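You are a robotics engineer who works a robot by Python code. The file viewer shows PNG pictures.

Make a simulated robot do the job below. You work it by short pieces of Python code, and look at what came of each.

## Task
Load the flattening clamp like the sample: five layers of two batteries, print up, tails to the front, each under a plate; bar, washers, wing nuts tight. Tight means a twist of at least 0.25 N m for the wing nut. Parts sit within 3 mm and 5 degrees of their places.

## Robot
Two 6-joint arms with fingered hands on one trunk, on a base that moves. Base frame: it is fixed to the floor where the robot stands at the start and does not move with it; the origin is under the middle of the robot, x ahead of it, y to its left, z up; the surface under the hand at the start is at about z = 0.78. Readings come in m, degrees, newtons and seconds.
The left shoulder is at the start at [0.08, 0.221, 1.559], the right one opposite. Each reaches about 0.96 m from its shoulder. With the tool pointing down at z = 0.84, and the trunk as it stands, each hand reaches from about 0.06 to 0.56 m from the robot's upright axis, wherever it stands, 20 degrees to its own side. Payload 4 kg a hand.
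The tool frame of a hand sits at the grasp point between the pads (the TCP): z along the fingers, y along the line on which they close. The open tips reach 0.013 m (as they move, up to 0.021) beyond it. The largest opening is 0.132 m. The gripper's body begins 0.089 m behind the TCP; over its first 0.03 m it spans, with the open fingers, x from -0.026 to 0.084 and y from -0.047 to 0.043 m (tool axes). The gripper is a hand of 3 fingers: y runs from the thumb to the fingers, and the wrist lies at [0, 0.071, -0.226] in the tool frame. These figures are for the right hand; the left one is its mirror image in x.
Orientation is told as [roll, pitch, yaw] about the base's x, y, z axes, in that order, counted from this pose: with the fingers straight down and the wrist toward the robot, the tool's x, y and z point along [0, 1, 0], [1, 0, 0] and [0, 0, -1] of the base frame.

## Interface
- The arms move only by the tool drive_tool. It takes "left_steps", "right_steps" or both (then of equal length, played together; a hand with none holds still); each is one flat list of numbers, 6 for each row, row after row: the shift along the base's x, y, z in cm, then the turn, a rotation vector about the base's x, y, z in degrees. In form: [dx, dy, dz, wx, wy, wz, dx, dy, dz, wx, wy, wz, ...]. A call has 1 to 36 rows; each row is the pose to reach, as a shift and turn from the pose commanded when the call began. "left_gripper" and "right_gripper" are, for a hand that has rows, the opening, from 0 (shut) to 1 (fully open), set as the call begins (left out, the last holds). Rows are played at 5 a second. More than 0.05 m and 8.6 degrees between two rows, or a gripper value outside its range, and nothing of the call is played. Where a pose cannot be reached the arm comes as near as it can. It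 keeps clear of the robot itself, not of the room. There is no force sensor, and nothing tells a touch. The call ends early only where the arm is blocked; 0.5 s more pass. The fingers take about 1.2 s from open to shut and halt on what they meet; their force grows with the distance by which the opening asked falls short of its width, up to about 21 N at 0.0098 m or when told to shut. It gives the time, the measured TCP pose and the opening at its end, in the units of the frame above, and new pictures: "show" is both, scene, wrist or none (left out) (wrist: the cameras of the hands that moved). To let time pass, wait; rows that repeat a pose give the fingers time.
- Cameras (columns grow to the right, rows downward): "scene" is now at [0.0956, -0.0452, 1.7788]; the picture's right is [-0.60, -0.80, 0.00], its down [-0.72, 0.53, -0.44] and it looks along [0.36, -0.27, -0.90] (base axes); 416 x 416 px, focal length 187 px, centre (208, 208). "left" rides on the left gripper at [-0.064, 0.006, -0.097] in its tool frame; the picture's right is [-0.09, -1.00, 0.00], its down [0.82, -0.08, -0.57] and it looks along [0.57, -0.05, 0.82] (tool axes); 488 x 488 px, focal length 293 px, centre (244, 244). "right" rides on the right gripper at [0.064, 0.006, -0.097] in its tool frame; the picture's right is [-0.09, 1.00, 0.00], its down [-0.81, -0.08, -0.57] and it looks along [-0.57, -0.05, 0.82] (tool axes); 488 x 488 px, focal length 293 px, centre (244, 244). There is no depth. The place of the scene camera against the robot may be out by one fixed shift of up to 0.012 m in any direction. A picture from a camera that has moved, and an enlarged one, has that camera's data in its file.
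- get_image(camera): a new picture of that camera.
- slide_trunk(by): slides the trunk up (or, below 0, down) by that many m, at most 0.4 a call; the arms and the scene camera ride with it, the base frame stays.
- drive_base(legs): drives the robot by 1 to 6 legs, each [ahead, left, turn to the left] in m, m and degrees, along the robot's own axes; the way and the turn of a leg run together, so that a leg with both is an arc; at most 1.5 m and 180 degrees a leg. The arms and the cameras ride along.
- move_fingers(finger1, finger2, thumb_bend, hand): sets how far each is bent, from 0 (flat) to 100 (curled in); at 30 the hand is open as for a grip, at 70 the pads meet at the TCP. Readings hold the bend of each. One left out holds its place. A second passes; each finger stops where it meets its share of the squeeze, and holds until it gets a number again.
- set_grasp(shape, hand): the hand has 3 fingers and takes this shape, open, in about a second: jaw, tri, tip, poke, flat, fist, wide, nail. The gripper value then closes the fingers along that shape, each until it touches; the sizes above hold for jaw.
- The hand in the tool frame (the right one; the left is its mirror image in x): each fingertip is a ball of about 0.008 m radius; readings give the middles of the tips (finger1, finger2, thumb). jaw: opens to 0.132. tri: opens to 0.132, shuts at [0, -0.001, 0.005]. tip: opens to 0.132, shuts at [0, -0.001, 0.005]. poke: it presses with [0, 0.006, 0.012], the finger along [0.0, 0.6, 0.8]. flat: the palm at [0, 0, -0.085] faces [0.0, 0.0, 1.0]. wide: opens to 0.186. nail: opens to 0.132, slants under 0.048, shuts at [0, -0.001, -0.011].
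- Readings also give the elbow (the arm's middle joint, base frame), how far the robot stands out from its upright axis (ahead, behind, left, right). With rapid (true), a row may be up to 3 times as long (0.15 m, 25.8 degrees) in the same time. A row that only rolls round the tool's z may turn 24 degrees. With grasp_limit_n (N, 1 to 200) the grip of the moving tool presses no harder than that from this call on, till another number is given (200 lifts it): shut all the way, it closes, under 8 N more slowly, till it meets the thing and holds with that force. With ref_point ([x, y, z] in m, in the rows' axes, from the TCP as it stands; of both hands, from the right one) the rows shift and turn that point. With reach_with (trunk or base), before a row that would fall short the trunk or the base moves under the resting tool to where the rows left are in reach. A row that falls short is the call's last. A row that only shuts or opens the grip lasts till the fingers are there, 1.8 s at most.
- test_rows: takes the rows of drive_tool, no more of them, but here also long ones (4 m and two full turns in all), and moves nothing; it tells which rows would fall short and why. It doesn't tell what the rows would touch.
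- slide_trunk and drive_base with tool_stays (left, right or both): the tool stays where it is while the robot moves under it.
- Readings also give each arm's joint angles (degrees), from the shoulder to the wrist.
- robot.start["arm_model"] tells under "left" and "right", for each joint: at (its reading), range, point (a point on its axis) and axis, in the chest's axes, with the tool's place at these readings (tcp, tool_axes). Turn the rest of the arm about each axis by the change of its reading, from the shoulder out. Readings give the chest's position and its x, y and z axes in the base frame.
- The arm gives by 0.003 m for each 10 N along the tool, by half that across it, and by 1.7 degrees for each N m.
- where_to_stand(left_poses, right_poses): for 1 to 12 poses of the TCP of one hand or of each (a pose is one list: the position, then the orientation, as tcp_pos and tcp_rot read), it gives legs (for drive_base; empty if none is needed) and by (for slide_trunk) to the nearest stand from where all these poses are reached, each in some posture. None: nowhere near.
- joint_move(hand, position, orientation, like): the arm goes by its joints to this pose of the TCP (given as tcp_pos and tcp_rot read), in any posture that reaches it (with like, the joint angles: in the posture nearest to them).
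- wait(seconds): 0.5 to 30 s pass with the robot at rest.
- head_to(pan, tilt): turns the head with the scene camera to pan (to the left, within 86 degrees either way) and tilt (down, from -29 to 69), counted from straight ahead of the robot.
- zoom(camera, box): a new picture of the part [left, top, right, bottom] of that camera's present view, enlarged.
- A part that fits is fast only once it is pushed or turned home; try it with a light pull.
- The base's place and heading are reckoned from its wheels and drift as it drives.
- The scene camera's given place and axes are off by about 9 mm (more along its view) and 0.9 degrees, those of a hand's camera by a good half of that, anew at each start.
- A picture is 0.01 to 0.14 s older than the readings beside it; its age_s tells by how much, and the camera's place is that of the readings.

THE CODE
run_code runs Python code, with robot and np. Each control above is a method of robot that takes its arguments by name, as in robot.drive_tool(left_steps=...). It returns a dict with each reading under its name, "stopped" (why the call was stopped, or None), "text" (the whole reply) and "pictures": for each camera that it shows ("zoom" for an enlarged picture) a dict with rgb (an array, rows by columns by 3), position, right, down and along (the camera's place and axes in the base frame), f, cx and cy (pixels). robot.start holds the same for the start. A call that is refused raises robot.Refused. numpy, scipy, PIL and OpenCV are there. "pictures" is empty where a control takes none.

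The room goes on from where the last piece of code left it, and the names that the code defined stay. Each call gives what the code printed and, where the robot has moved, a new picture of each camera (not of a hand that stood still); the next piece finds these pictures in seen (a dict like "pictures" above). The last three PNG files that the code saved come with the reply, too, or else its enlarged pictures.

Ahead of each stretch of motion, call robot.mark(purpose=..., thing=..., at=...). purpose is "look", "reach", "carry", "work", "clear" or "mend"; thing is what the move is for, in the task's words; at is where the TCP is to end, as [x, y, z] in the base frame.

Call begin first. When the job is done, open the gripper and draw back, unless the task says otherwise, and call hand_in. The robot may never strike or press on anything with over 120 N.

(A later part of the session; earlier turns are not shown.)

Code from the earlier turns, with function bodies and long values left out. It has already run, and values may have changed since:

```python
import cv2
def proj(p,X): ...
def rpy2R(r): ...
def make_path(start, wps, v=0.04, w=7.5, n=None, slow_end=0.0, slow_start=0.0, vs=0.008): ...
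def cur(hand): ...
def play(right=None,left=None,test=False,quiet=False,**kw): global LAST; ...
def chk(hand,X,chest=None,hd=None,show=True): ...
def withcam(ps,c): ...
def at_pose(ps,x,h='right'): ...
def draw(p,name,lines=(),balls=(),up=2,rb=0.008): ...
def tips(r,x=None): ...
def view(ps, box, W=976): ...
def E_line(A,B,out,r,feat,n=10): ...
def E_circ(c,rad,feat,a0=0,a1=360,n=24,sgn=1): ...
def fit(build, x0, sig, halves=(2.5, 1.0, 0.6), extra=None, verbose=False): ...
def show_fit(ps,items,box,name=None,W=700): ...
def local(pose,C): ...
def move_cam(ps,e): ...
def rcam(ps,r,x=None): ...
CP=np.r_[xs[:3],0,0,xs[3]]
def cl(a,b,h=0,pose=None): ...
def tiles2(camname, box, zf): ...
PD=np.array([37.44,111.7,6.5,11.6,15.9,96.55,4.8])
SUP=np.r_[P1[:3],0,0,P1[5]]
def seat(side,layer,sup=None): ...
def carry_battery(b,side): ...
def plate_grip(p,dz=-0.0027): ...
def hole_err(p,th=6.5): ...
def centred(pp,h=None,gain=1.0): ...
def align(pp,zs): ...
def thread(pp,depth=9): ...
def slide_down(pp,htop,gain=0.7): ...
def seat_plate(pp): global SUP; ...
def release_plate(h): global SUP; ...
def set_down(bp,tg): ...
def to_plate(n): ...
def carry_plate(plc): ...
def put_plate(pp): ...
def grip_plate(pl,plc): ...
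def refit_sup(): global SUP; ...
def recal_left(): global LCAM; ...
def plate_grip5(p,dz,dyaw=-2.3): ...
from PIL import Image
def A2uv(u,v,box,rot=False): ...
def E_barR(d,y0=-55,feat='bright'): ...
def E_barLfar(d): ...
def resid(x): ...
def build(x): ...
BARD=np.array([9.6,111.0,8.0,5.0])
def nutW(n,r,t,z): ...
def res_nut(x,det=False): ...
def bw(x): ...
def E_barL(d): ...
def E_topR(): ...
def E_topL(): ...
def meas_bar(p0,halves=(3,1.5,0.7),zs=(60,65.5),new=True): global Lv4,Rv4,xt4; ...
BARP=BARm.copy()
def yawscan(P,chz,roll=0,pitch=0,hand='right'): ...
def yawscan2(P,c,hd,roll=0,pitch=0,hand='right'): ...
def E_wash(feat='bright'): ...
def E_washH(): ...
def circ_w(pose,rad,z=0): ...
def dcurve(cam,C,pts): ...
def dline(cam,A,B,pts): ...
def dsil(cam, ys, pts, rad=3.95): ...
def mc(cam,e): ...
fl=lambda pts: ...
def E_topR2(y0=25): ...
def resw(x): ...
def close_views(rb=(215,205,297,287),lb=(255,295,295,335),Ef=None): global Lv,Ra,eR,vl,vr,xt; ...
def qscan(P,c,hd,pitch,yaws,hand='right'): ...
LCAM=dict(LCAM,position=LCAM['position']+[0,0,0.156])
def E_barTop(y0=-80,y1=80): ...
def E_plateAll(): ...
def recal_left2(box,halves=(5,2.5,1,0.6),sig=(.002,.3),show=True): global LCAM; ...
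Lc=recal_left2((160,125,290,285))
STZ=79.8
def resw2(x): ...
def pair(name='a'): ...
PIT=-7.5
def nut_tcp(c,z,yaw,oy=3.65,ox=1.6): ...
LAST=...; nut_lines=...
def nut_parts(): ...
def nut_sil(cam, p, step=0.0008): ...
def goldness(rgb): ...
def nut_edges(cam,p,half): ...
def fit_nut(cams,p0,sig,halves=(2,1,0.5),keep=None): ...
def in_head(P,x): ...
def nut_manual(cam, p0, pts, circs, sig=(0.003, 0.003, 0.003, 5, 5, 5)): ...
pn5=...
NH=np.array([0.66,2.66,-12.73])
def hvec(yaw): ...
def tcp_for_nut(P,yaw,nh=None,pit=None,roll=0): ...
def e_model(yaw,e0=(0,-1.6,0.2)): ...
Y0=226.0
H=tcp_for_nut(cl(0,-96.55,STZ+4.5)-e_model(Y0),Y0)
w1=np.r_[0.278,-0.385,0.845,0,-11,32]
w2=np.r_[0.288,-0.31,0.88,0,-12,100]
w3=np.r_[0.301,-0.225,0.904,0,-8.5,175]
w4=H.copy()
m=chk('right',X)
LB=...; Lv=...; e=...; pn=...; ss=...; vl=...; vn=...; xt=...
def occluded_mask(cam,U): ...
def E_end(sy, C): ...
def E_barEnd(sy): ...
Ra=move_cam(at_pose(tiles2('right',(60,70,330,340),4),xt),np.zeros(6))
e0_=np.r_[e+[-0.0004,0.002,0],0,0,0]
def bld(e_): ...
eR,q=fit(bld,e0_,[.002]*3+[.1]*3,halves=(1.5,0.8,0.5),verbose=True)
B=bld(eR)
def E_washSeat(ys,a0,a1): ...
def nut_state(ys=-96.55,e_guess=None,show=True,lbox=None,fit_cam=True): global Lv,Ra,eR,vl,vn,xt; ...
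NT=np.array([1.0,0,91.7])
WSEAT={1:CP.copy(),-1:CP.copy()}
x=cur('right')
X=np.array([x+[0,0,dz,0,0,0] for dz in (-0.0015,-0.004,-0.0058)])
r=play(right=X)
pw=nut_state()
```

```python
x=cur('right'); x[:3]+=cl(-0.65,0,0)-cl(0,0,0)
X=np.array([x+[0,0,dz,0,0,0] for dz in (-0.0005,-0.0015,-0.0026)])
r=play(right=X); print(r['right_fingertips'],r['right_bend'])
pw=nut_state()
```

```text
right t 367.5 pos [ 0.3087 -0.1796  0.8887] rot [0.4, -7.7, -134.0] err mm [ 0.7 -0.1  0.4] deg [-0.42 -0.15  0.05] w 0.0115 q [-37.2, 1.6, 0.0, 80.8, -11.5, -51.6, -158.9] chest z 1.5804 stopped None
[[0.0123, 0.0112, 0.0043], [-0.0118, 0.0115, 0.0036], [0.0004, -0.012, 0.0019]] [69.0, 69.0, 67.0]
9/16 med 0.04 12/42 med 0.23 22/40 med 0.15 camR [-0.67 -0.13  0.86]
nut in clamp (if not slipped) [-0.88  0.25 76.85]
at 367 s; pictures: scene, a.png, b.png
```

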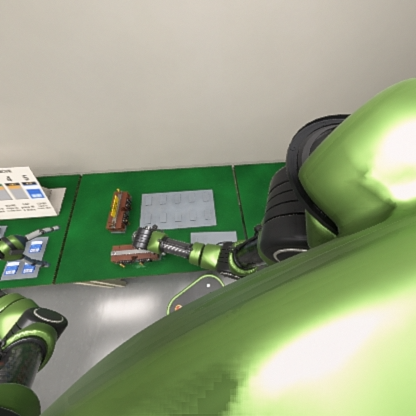

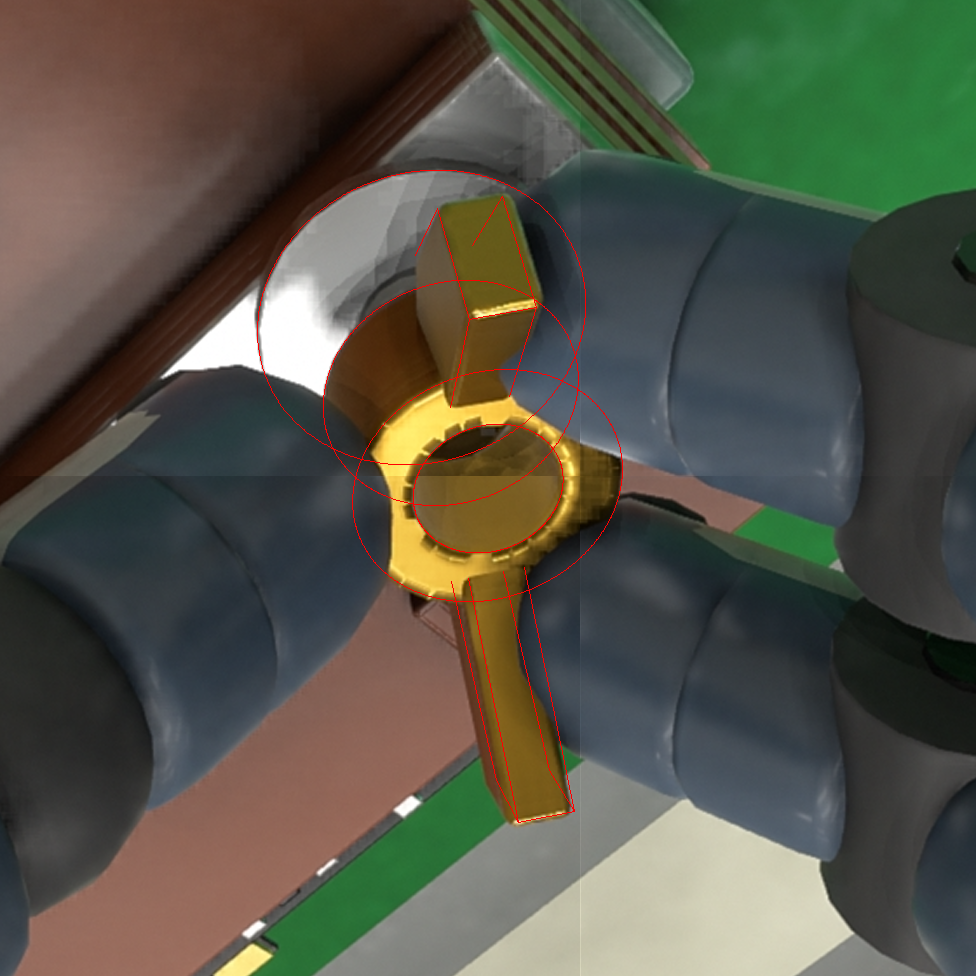

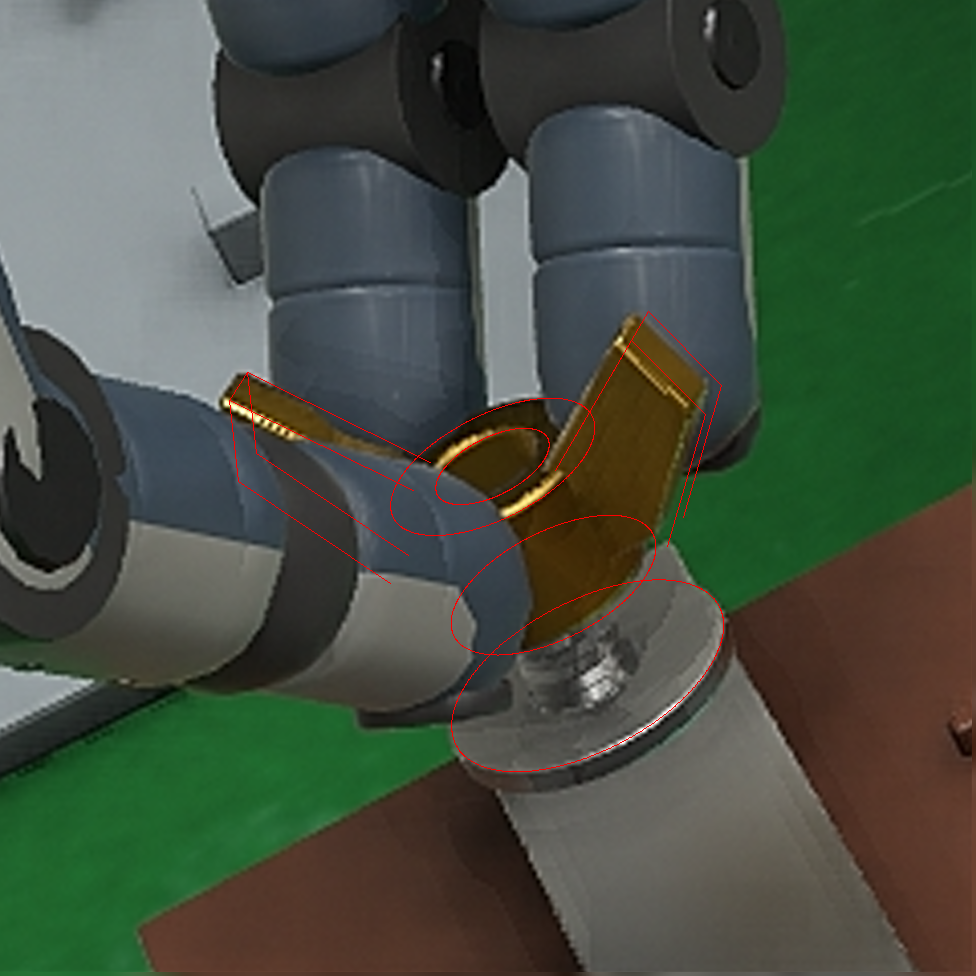

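```python
vl_prev=vl
x=cur('right'); x[:3]+=cl(0.15,-0.1,0)-cl(0,0,0)
X=np.array([x+[0,0,dz,0,0,0] for dz in (-0.0012,-0.0025)])
r=play(right=X); print(r['right_fingertips'],r['right_bend'])
pw=nut_state()
```

```text
right t 368.2 pos [ 0.3084 -0.1805  0.8858] rot [0.4, -7.7, -134.0] err mm [ 0.2 -0.9 -0. ] deg [-0.42 -0.15  0.05] w 0.0115 q [-37.1, 1.7, 0.0, 80.3, -11.5, -51.2, -158.9] chest z 1.5804 stopped None
[[0.0123, 0.0112, 0.0043], [-0.0118, 0.0115, 0.0036], [0.0004, -0.012, 0.0019]] [69.0, 69.0, 67.0]
8/16 med 0.03 12/42 med 0.24 17/40 med 0.21 camR [-0.8  -0.3   0.78]
nut in clamp (if not slipped) [-0.5  -0.2  73.87]
at 368 s; pictures: scene, a.png, b.png
```

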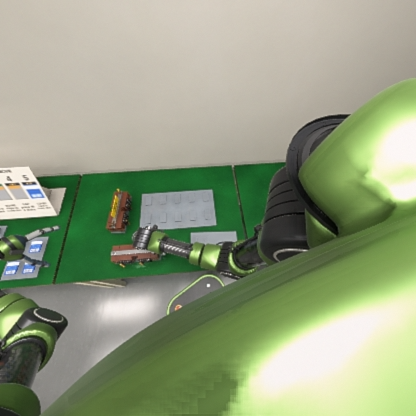

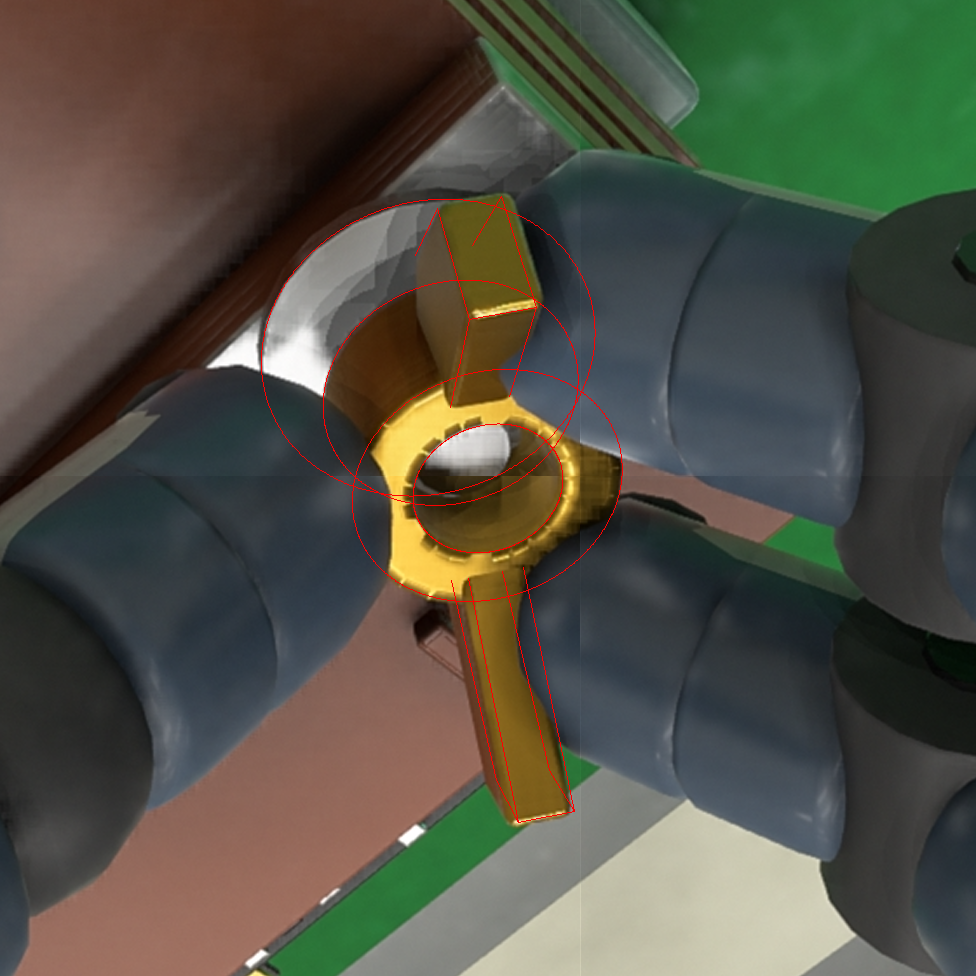

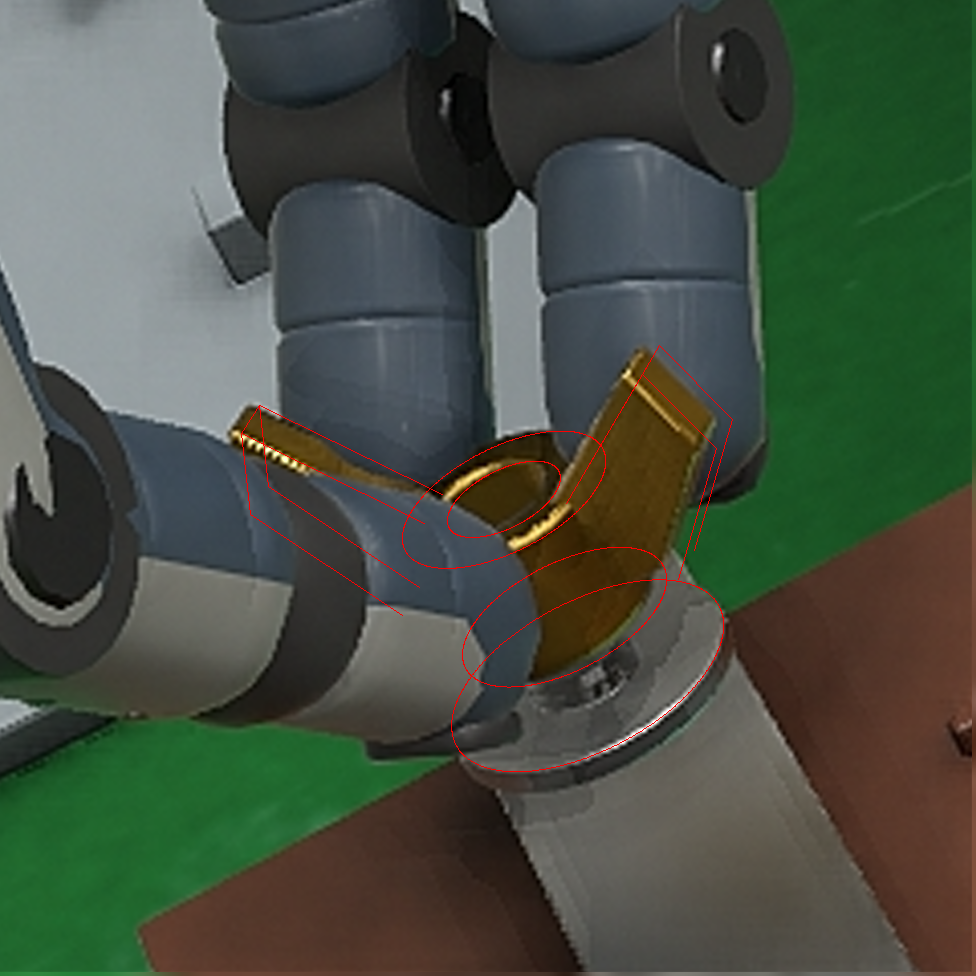

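```python
vl_prev=vl
x=cur('right')
X=np.array([x+[0,0,dz,0,0,0] for dz in (-0.0012,-0.0025)])
r=play(right=X); print(r['right_fingertips'],r['right_bend'])
pw=nut_state()
def shift_between(a,b,box):
    A=cv2.cvtColor(np.asarray(a['rgb'])[::-1,::-1].copy(),cv2.COLOR_RGB2GRAY).astype(np.float32); B=cv2.cvtColor(np.asarray(b['rgb'])[::-1,::-1].copy(),cv2.COLOR_RGB2GRAY).astype(np.float32)
    T=A[box[1]:box[3],box[0]:box[2]]; M=cv2.matchTemplate(B,T,cv2.TM_CCOEFF_NORMED); j,i=np.unravel_index(M.argmax(),M.shape); return i-box[0],j-box[1],round(float(M.max()),2)
print('nut wing',shift_between(vl_prev,vl,(600,335,725,460)),'knuckle',shift_between(vl_prev,vl,(500,20,800,190)))
print('px per mm up',(proj(vl,cl(0,-96.55,80))-proj(vl,cl(0,-96.55,81))).round(2))
```

```text
right t 368.9 pos [ 0.3082 -0.1803  0.8846] rot [0.4, -7.7, -134.1] err mm [ 0.  -0.7  1.3] deg [-0.42 -0.15 -0.05] w 0.0116 q [-37.2, 1.8, 0.0, 79.8, -11.6, -50.8, -158.7] chest z 1.5804 stopped None
[[0.0123, 0.0112, 0.0043], [-0.0118, 0.0115, 0.0036], [0.0004, -0.012, 0.0019]] [69.0, 69.0, 67.0]
7/16 med 0.34 9/42 med 0.28 13/40 med 0.28 camR [-0.48 -0.16  1.17]
nut in clamp (if not slipped) [-0.51  0.14 72.01]
nut wing (np.int64(17), np.int64(29), 0.86) knuckle (np.int64(17), np.int64(23), 0.98)
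px per mm up [ -5.83 -10.99]
at 369 s; pictures: scene, a.png, b.png
```

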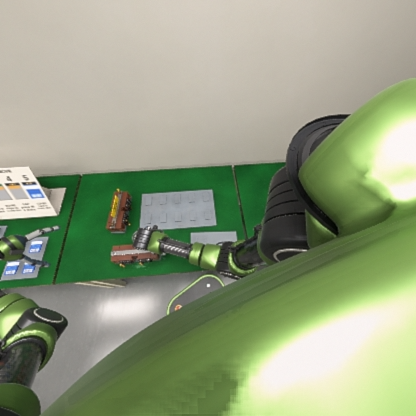

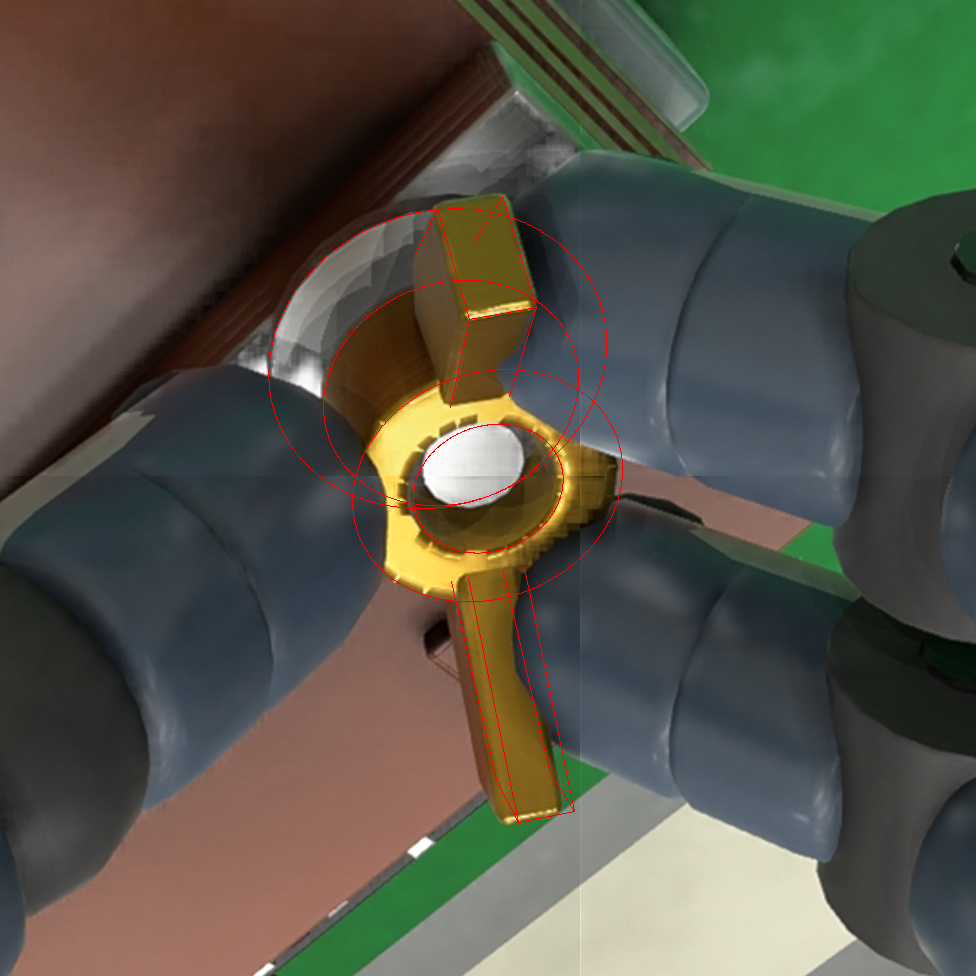

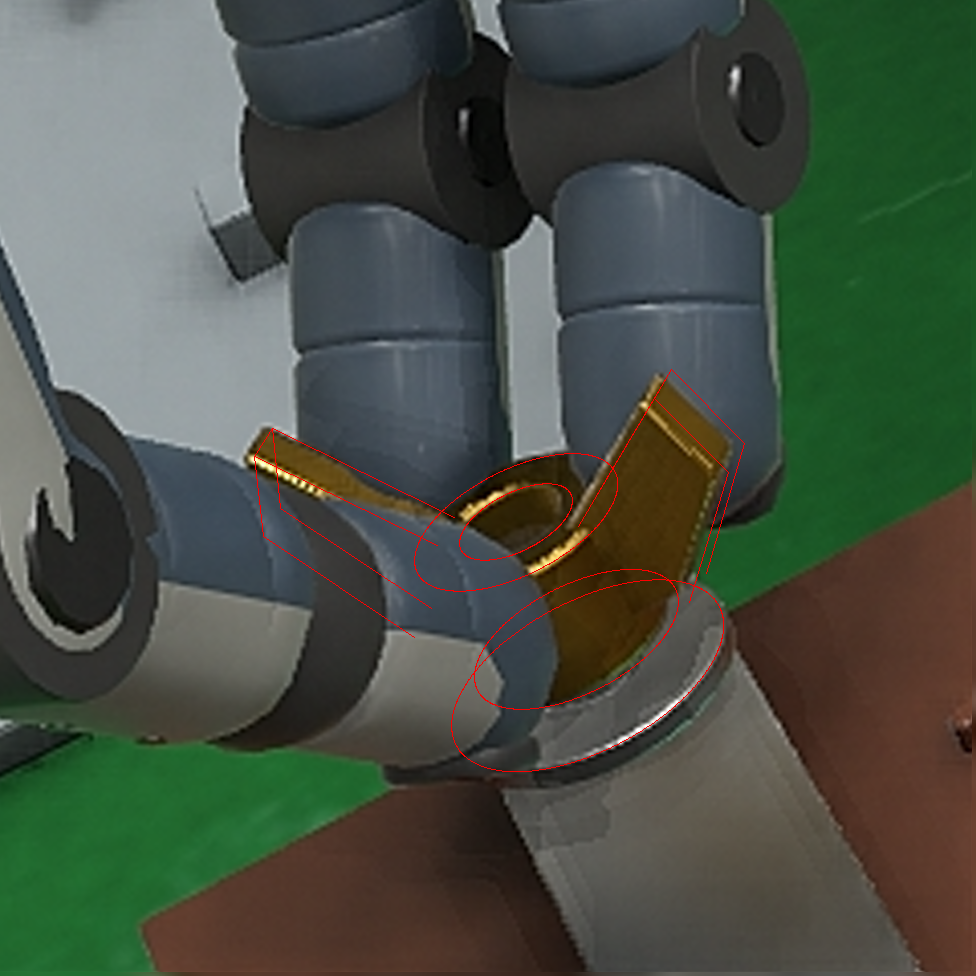

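```python
vl_prev=vl
x=cur('right'); x[2]-=0.0012
r=play(right=np.array([x])); print(r['right_fingertips'],r['right_bend'])
pw=nut_state(fit_cam=False)
print('nut wing',shift_between(vl_prev,vl,(615,365,740,490)),'knuckle',shift_between(vl_prev,vl,(515,40,815,210)))
```

```text
right t 369.5 pos [ 0.3084 -0.1803  0.8845] rot [0.4, -7.7, -134.0] err mm [ 0.2 -0.7  2.4] deg [-0.42 -0.15  0.05] w 0.0106 q [-37.2, 1.9, 0.0, 79.6, -11.6, -50.8, -158.8] chest z 1.5804 stopped None
[[0.0121, 0.0115, 0.0047], [-0.0118, 0.0115, 0.0036], [0.0004, -0.012, 0.0019]] [69.0, 69.0, 67.0]
nut in clamp (if not slipped) [-0.42  0.16 71.36]
nut wing (np.int64(-3), np.int64(5), 0.86) knuckle (np.int64(-4), np.int64(8), 0.99)
at 370 s; pictures: scene, a.png, b.png
```

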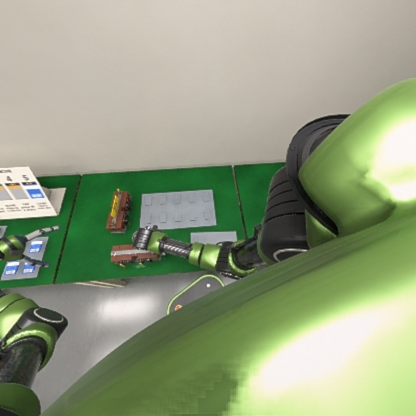

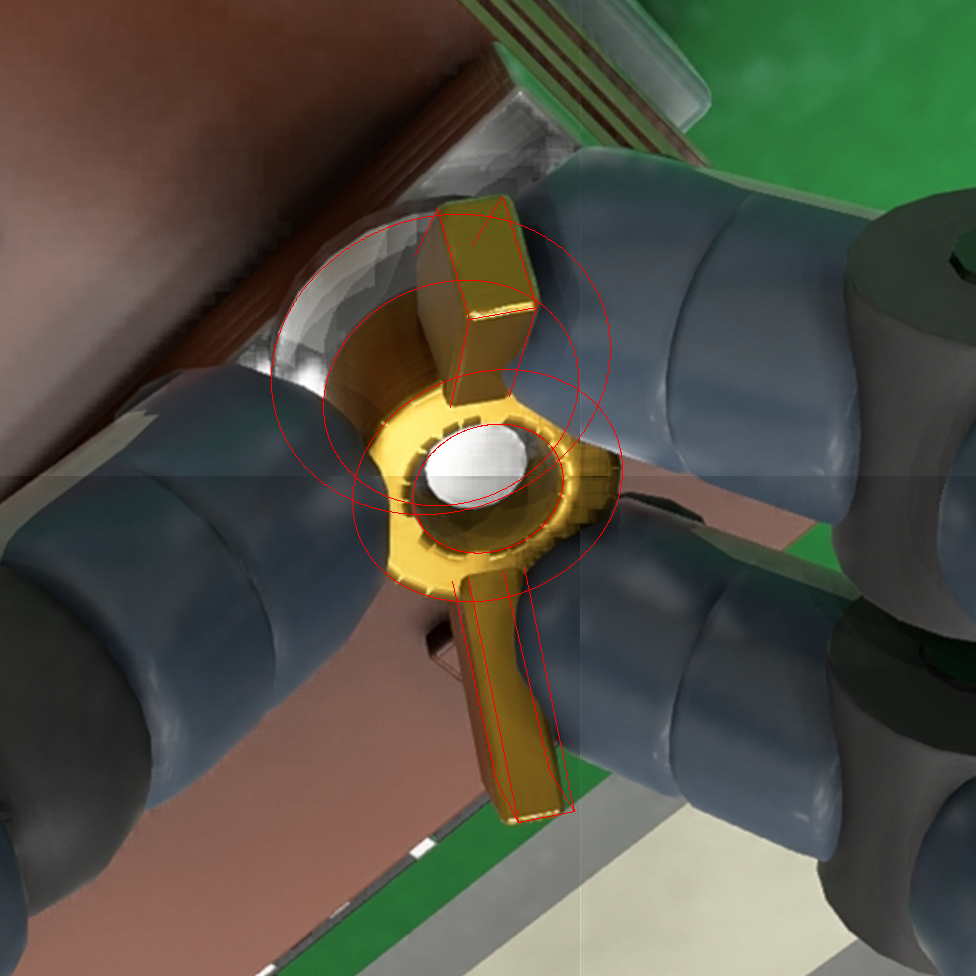

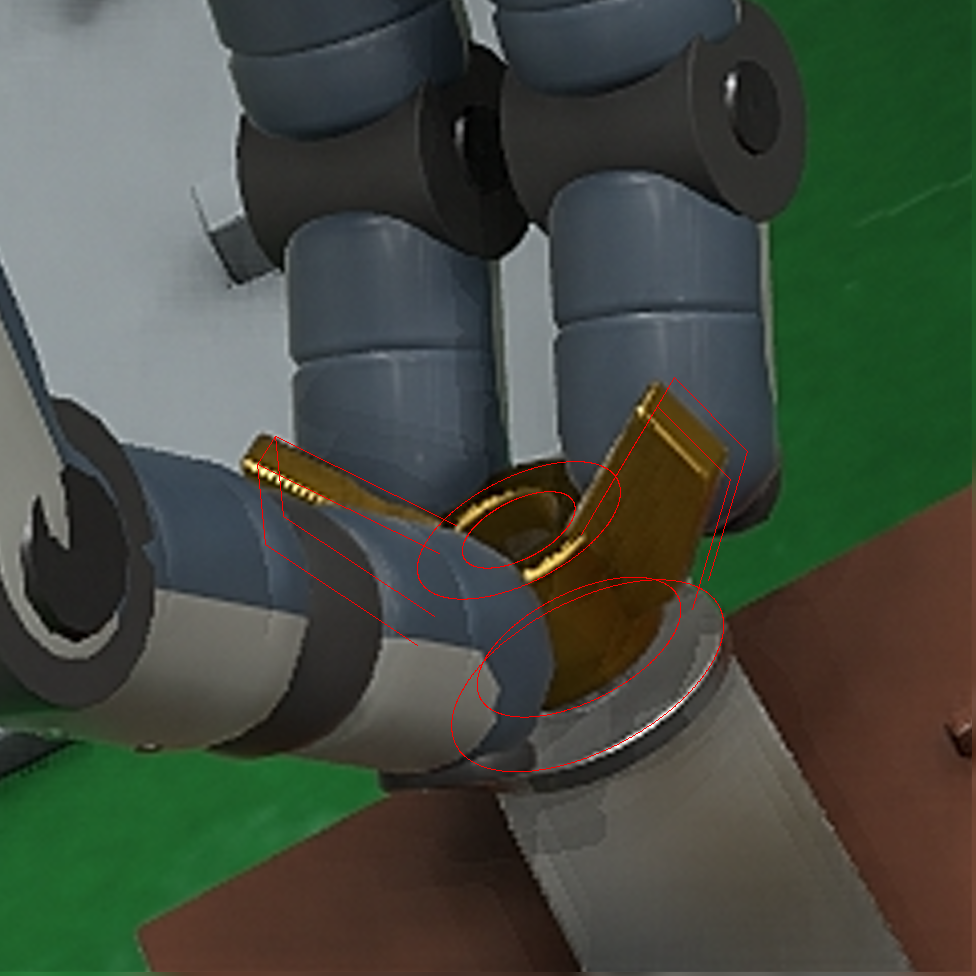

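```python
NK=NH+np.array([-1.38,0.62,0])
x=cur('right'); hx,hy=hvec(x[5]); PAX=x[:3]+(hx*NK[0]+hy*NK[1]+[0,0,NK[2]])/1000
print('axis (commanded frame) in clamp',(local(CP,PAX)*1000-[0,-96.55,0]).round(2))
def turn_rows(y0,y1,P0,P1,step=8.3,ease=True):
    n=int(np.ceil(abs(y1-y0)/step+(1 if ease else 0))); k=np.arange(1,n+1.)
    s=np.clip((k-0.5)/(n-1),0,1) if ease else k/n
    return np.array([tcp_for_nut(P0+(P1-P0)*a,y0+(y1-y0)*a,NK) for a in s])
P1=PAX+[0,0,0.0005]
X=turn_rows(226,66,PAX,P1); m=chk('right',X)
Xall=np.vstack([X,turn_rows(66,-106,P1,P1)]); chk('right',Xall[len(X):])
r=play(right=X,test=True)
if min(m)>=3 and 'fall short' not in r['text']:
    robot.mark(purpose='work',thing='wing nut',at=[float(v) for v in Xall[-1][:3]])
    r=play(right=X); print(r['right_fingertips'],r['right_bend'])
    hx,hy=hvec(66); pw=nut_state(e_guess=(np.array([0.82,-0.71,0.5])-1.38*hx+0.62*hy)/1000)
```

```text
axis (commanded frame) in clamp [-1.65  1.13 69.5 ]
right [18, 29, 39, 48, 52, 48, 43, 39, 35, 31, 27, 23, 20, 17, 14, 11, 9, 8, 6, 6, 5] last q [ -36   15    0   62   -3 -110   -5]
right [5, 6, 6, 7, 9, 11, 13, 16, 20, 23, 27, 31, 35, 39, 43, 48, 52, 47, 38, 28, 17, 11] last q [-34   2   0  78  11 -50 161]
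every row is in reach
right fingertips at the last pose, as now bent (base frame): [[0.297, -0.169, 0.879], [0.319, -0.179, 0.88], [0.299, -0.196, 0.879]]
right t 374.4 pos [ 0.3025 -0.1855  0.8815] rot [0.3, -7.3, 66.0] err mm [-0.9 -1.3 -1.1] deg [-0.06  0.35  0.04] w 0.0119 q [-36.0, 14.1, 0.0, 64.0, -2.5, -110.3, -5.1] chest z 1.5803 stopped None
[[0.012, 0.0108, 0.0039], [-0.0121, 0.0118, 0.0054], [-0.0001, -0.0109, 0.002]] [69.0, 68.0, 67.0]
19/32 med 0.05 20/42 med 0.05 14/40 med 0.06 camR [ 3.53 -0.6  -0.32]
nut in clamp (if not slipped) [ 0.44  0.02 69.51]
at 374 s; pictures: scene, right, a.png, b.png
```

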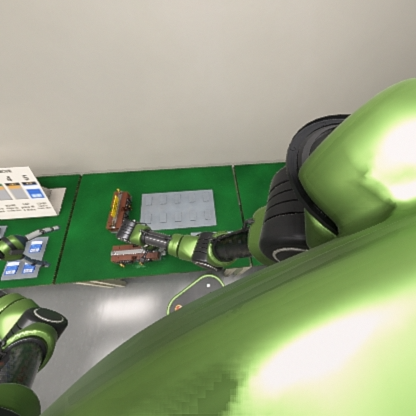

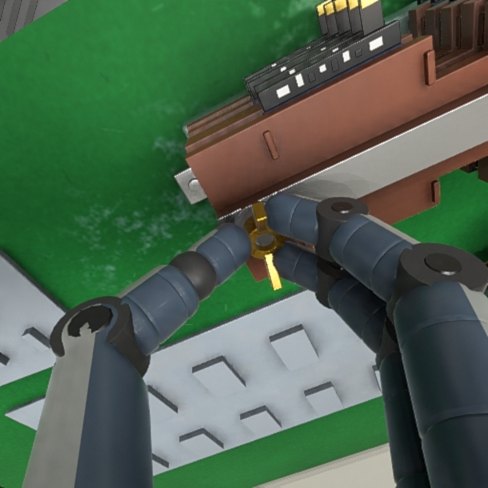

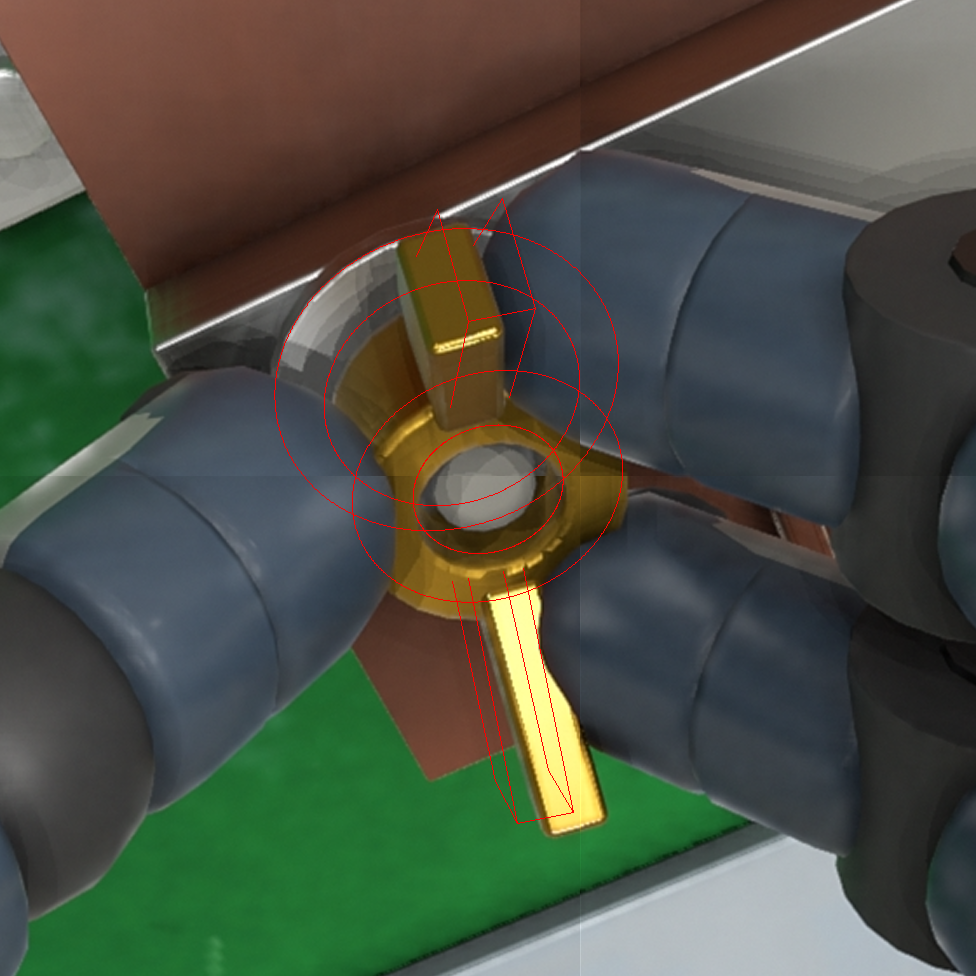

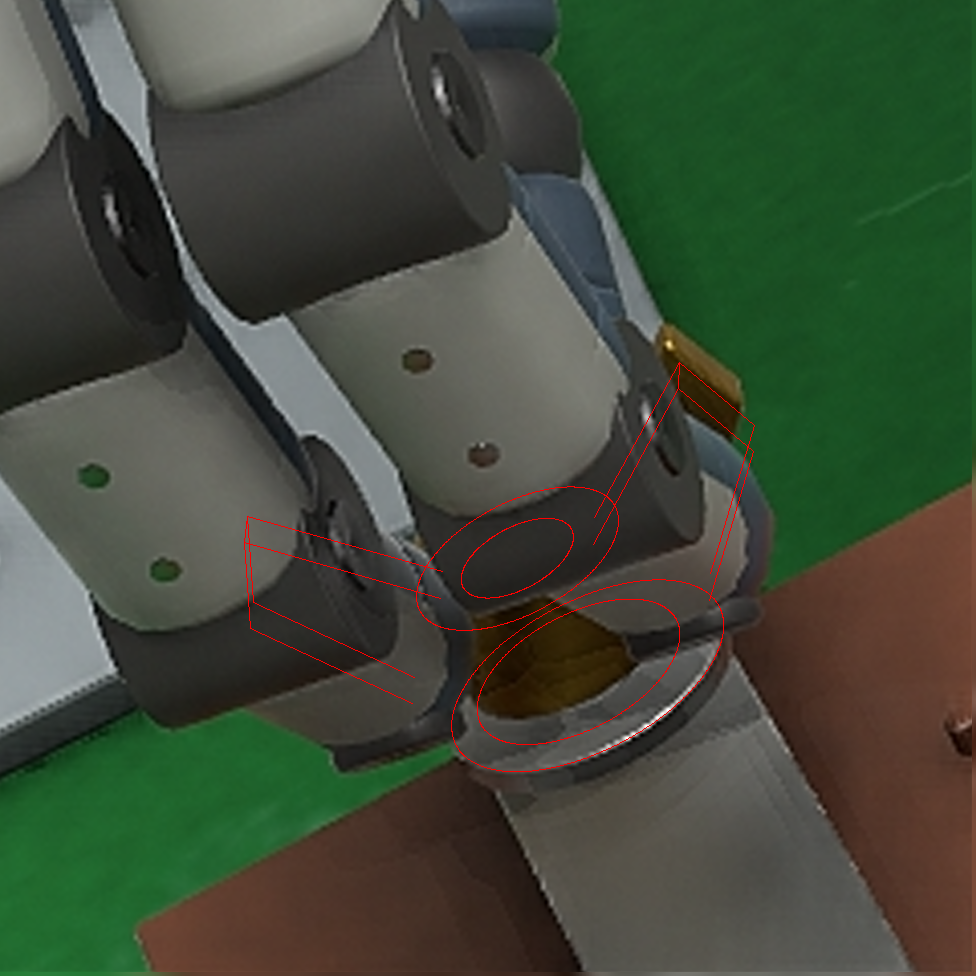

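```python
P2=P1+[-0.0002,0,0.0004]
X=turn_rows(66,-90,P1,P2); m=chk('right',X)
robot.mark(purpose='work',thing='wing nut',at=[float(v) for v in X[-1][:3]])
r=play(right=X); print(r['right_fingertips'],r['right_bend'])
hx,hy=hvec(-90); pw=nut_state(e_guess=(np.array([0.82,-0.71,0.5])-1.38*hx+0.62*hy)/1000,show=False)
vl_a,vn_a=vl,vn
x=cur('right'); x[2]+=0.0022
r=play(right=np.array([x])); print(r['right_fingertips'],r['right_bend'])
pw=nut_state(show=False)
I=Image.new('RGB',(1200,1200))
for i,(a,b) in enumerate(((vn_a,vl_a),(vn,vl))):
    I.paste(Image.fromarray(a['rgb']).resize((600,600),Image.LANCZOS),(0,600*i)); I.paste(Image.fromarray(b['rgb']).rotate(180).resize((600,600),Image.LANCZOS),(600,600*i))
I.save('a.png')
print('bar',shift_between(vl_a,vl,(560,760,900,960)))
```

```text
right [5, 5, 6, 7, 9, 11, 13, 16, 19, 23, 27, 31, 35, 39, 43, 48, 52, 47, 37, 32] last q [-33   3   0  78  21 -54 140]
right t 379.1 pos [ 0.3068 -0.1791  0.8828] rot [0.1, -7.8, -90.1] err mm [ 0.9 -0.9 -0.2] deg [-0.3  -0.1  -0.09] w 0.0085 q [-33.0, 2.4, 0.0, 79.0, 20.0, -54.6, 140.5] chest z 1.5805 stopped None
[[0.0125, 0.0097, 0.0051], [-0.0121, 0.0118, 0.0054], [0.0006, -0.0113, 0.0027]] [69.0, 68.0, 67.0]
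14/32 med 0.05 23/42 med 0.06 10/40 med 0.42 camR [-0.17 -1.28  0.67]
nut in clamp (if not slipped) [ 0.24  0.19 71.16]
right t 379.7 pos [ 0.3072 -0.1786  0.8842] rot [0.2, -7.8, -90.2] err mm [ 1.3 -0.4 -1. ] deg [-0.3  -0.2  -0.17] w 0.008 q [-33.0, 2.3, 0.0, 79.4, 19.8, -54.7, 140.7] chest z 1.5804 stopped None
[[0.0125, 0.0097, 0.0051], [-0.0121, 0.0118, 0.0054], [0.0006, -0.0113, 0.0027]] [69.0, 68.0, 67.0]
14/32 med 0.07 23/42 med 0.04 12/40 med 0.39 camR [ 0.13 -1.65 -0.06]
nut in clamp (if not slipped) [ 0.39  0.02 72.05]
bar (np.int64(-1), np.int64(-2), 0.96)
at 380 s; pictures: scene, right, a.png
```

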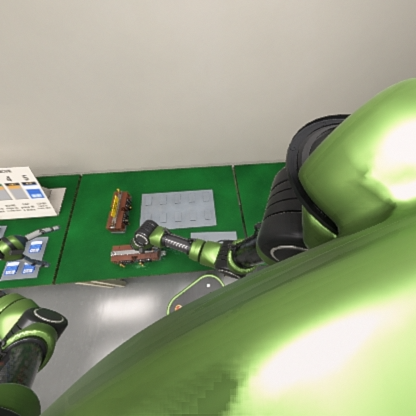

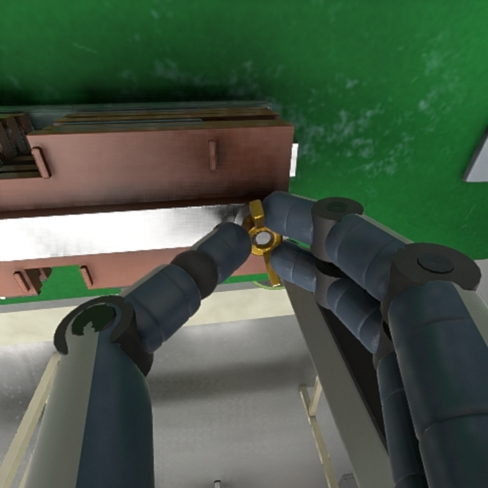

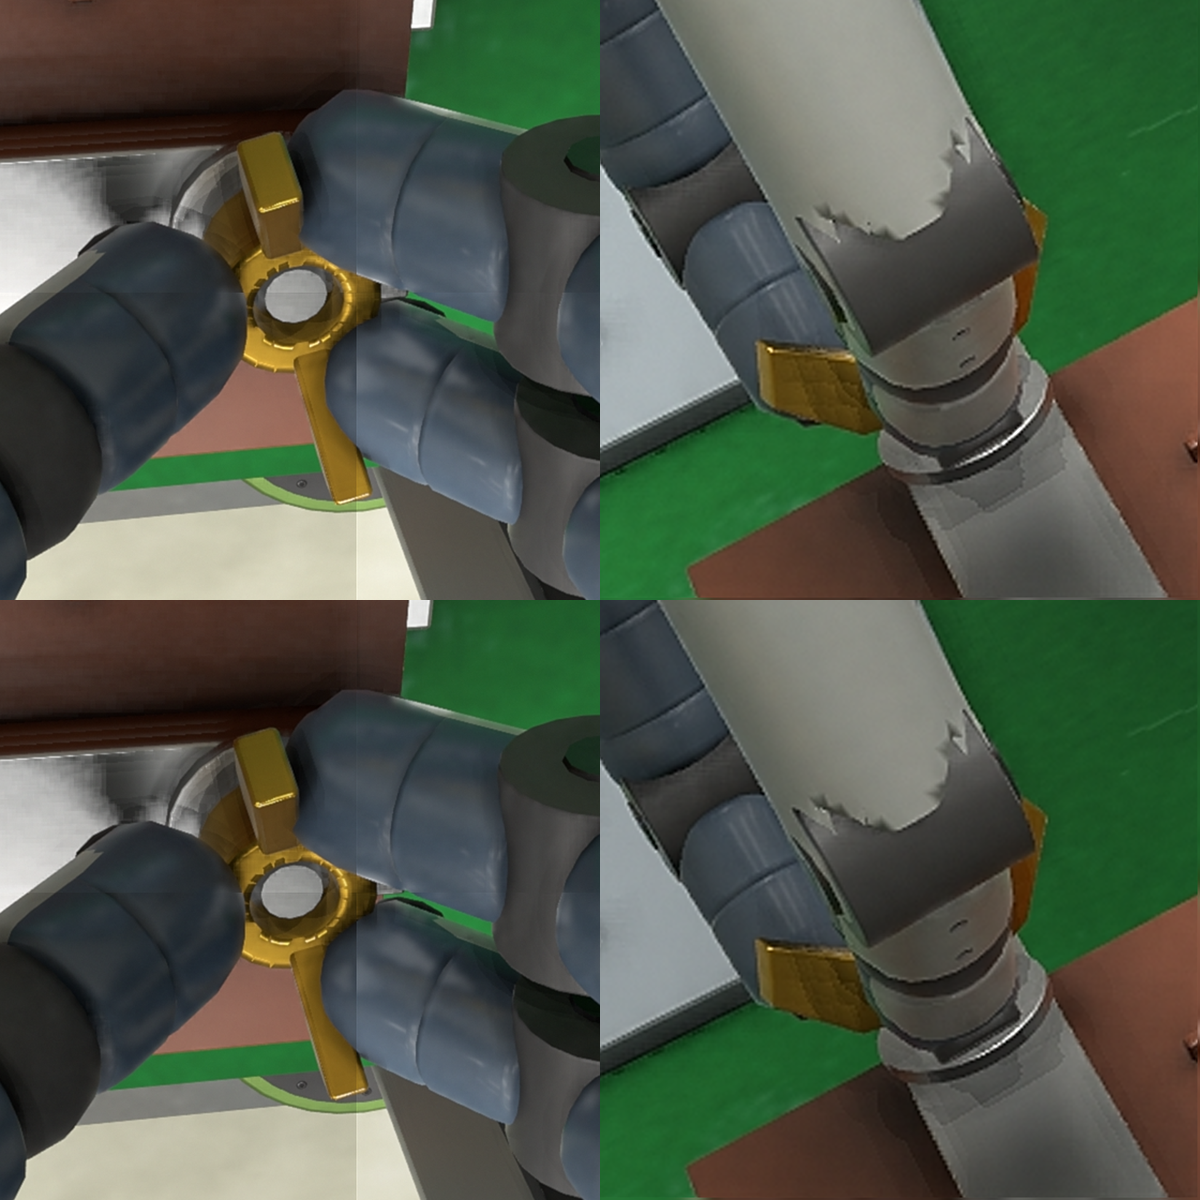

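```python
TH=np.array([0.0,-74.6,3.6])/1000   # open thumb's tip in the tool frame
def tcp_for_thumb(P,yaw,pit=PIT):
    return np.r_[np.array(P)-rpy2R([0,pit,yaw])@TH,0,pit,yaw]
def ring(ys,ang,R,h):  # world angle about the stud
    return cl(0,ys,h)+R/1000*np.array([np.cos(np.radians(ang)),np.sin(np.radians(ang)),0])
x=cur('right')
eT=np.array([0.0,-1.3,2.5])/1000   # real tip minus commanded tip, first guess
T0=tcp_for_thumb(ring(-96.55,85,22,84)-eT,-90); print(x,T0)
s=np.array([0,0,0.04,0.14,0.30,0.48,0.66,0.82,0.94,1.0]); zz=np.array([0.3,0.7,1.05,1.25,1.3,1.3,1.25,1.15,1.05,1.0])
X=np.array([np.r_[x[:2]+(T0[:2]-x[:2])*a,x[2]+(T0[2]-x[2])*b,0,PIT,-90] for a,b in zip(s,zz)]); chk('right',X)
robot.mark(purpose='reach',thing='wing nut',at=[float(v) for v in T0[:3]])
r=play(right=X,right_gripper=1.0); print(r['right_fingertips'],r['right_bend'])
def thumb_views(lb=None,rb=(20,160,190,330)):
    global Ra,xt,vn,vl,Lv
    Ra,xt=rcam(tiles2('right',rb,4),LAST); Ra=move_cam(Ra,np.zeros(6)); vn=view(Ra,rb)
    lb=LB if lb is None else lb
    Lv=withcam(tiles2('left',lb,6),LCAM); vl=view(Lv,lb)
u,v_=proj(Lc[0],cl(0,-96.55,82)); LB=(u-24,v_-24,u+24,v_+24)
thumb_views()
pw=np.r_[cl(0,-96.55,70.7),0,0,8]
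bt=tips(r,xt)[2:]
draw(vn,'a',lines=nut_lines(pw),balls=bt,up=1); draw(vl,None,lines=nut_lines(pw),balls=bt,up=1).rotate(180).save('b.png')
```

```text
[  0.30590483  -0.17818942   0.88520875   0.          -7.5        -90.        ] [  0.30884589  -0.23301987   0.89468521   0.          -7.5        -90.        ]
right [32, 32, 32, 32, 33, 34, 35, 36, 37, 37] last q [-27  -5   0  88  23 -59 135]
right t 382.2 pos [ 0.3082 -0.2327  0.8948] rot [0.3, -7.8, -89.9] err mm [-0.6  0.3  0.1] deg [-0.3  -0.3   0.14] w 0.1315 q [-27.9, -4.7, 0.0, 88.7, 21.7, -59.0, 135.9] chest z 1.5793 stopped None
[[0.0121, 0.0739, 0.0054], [-0.0111, 0.0737, 0.0044], [-0.0002, -0.0749, 0.0043]] [29.0, 30.0, 25.0]
at 382 s; pictures: scene, right, a.png, b.png
```

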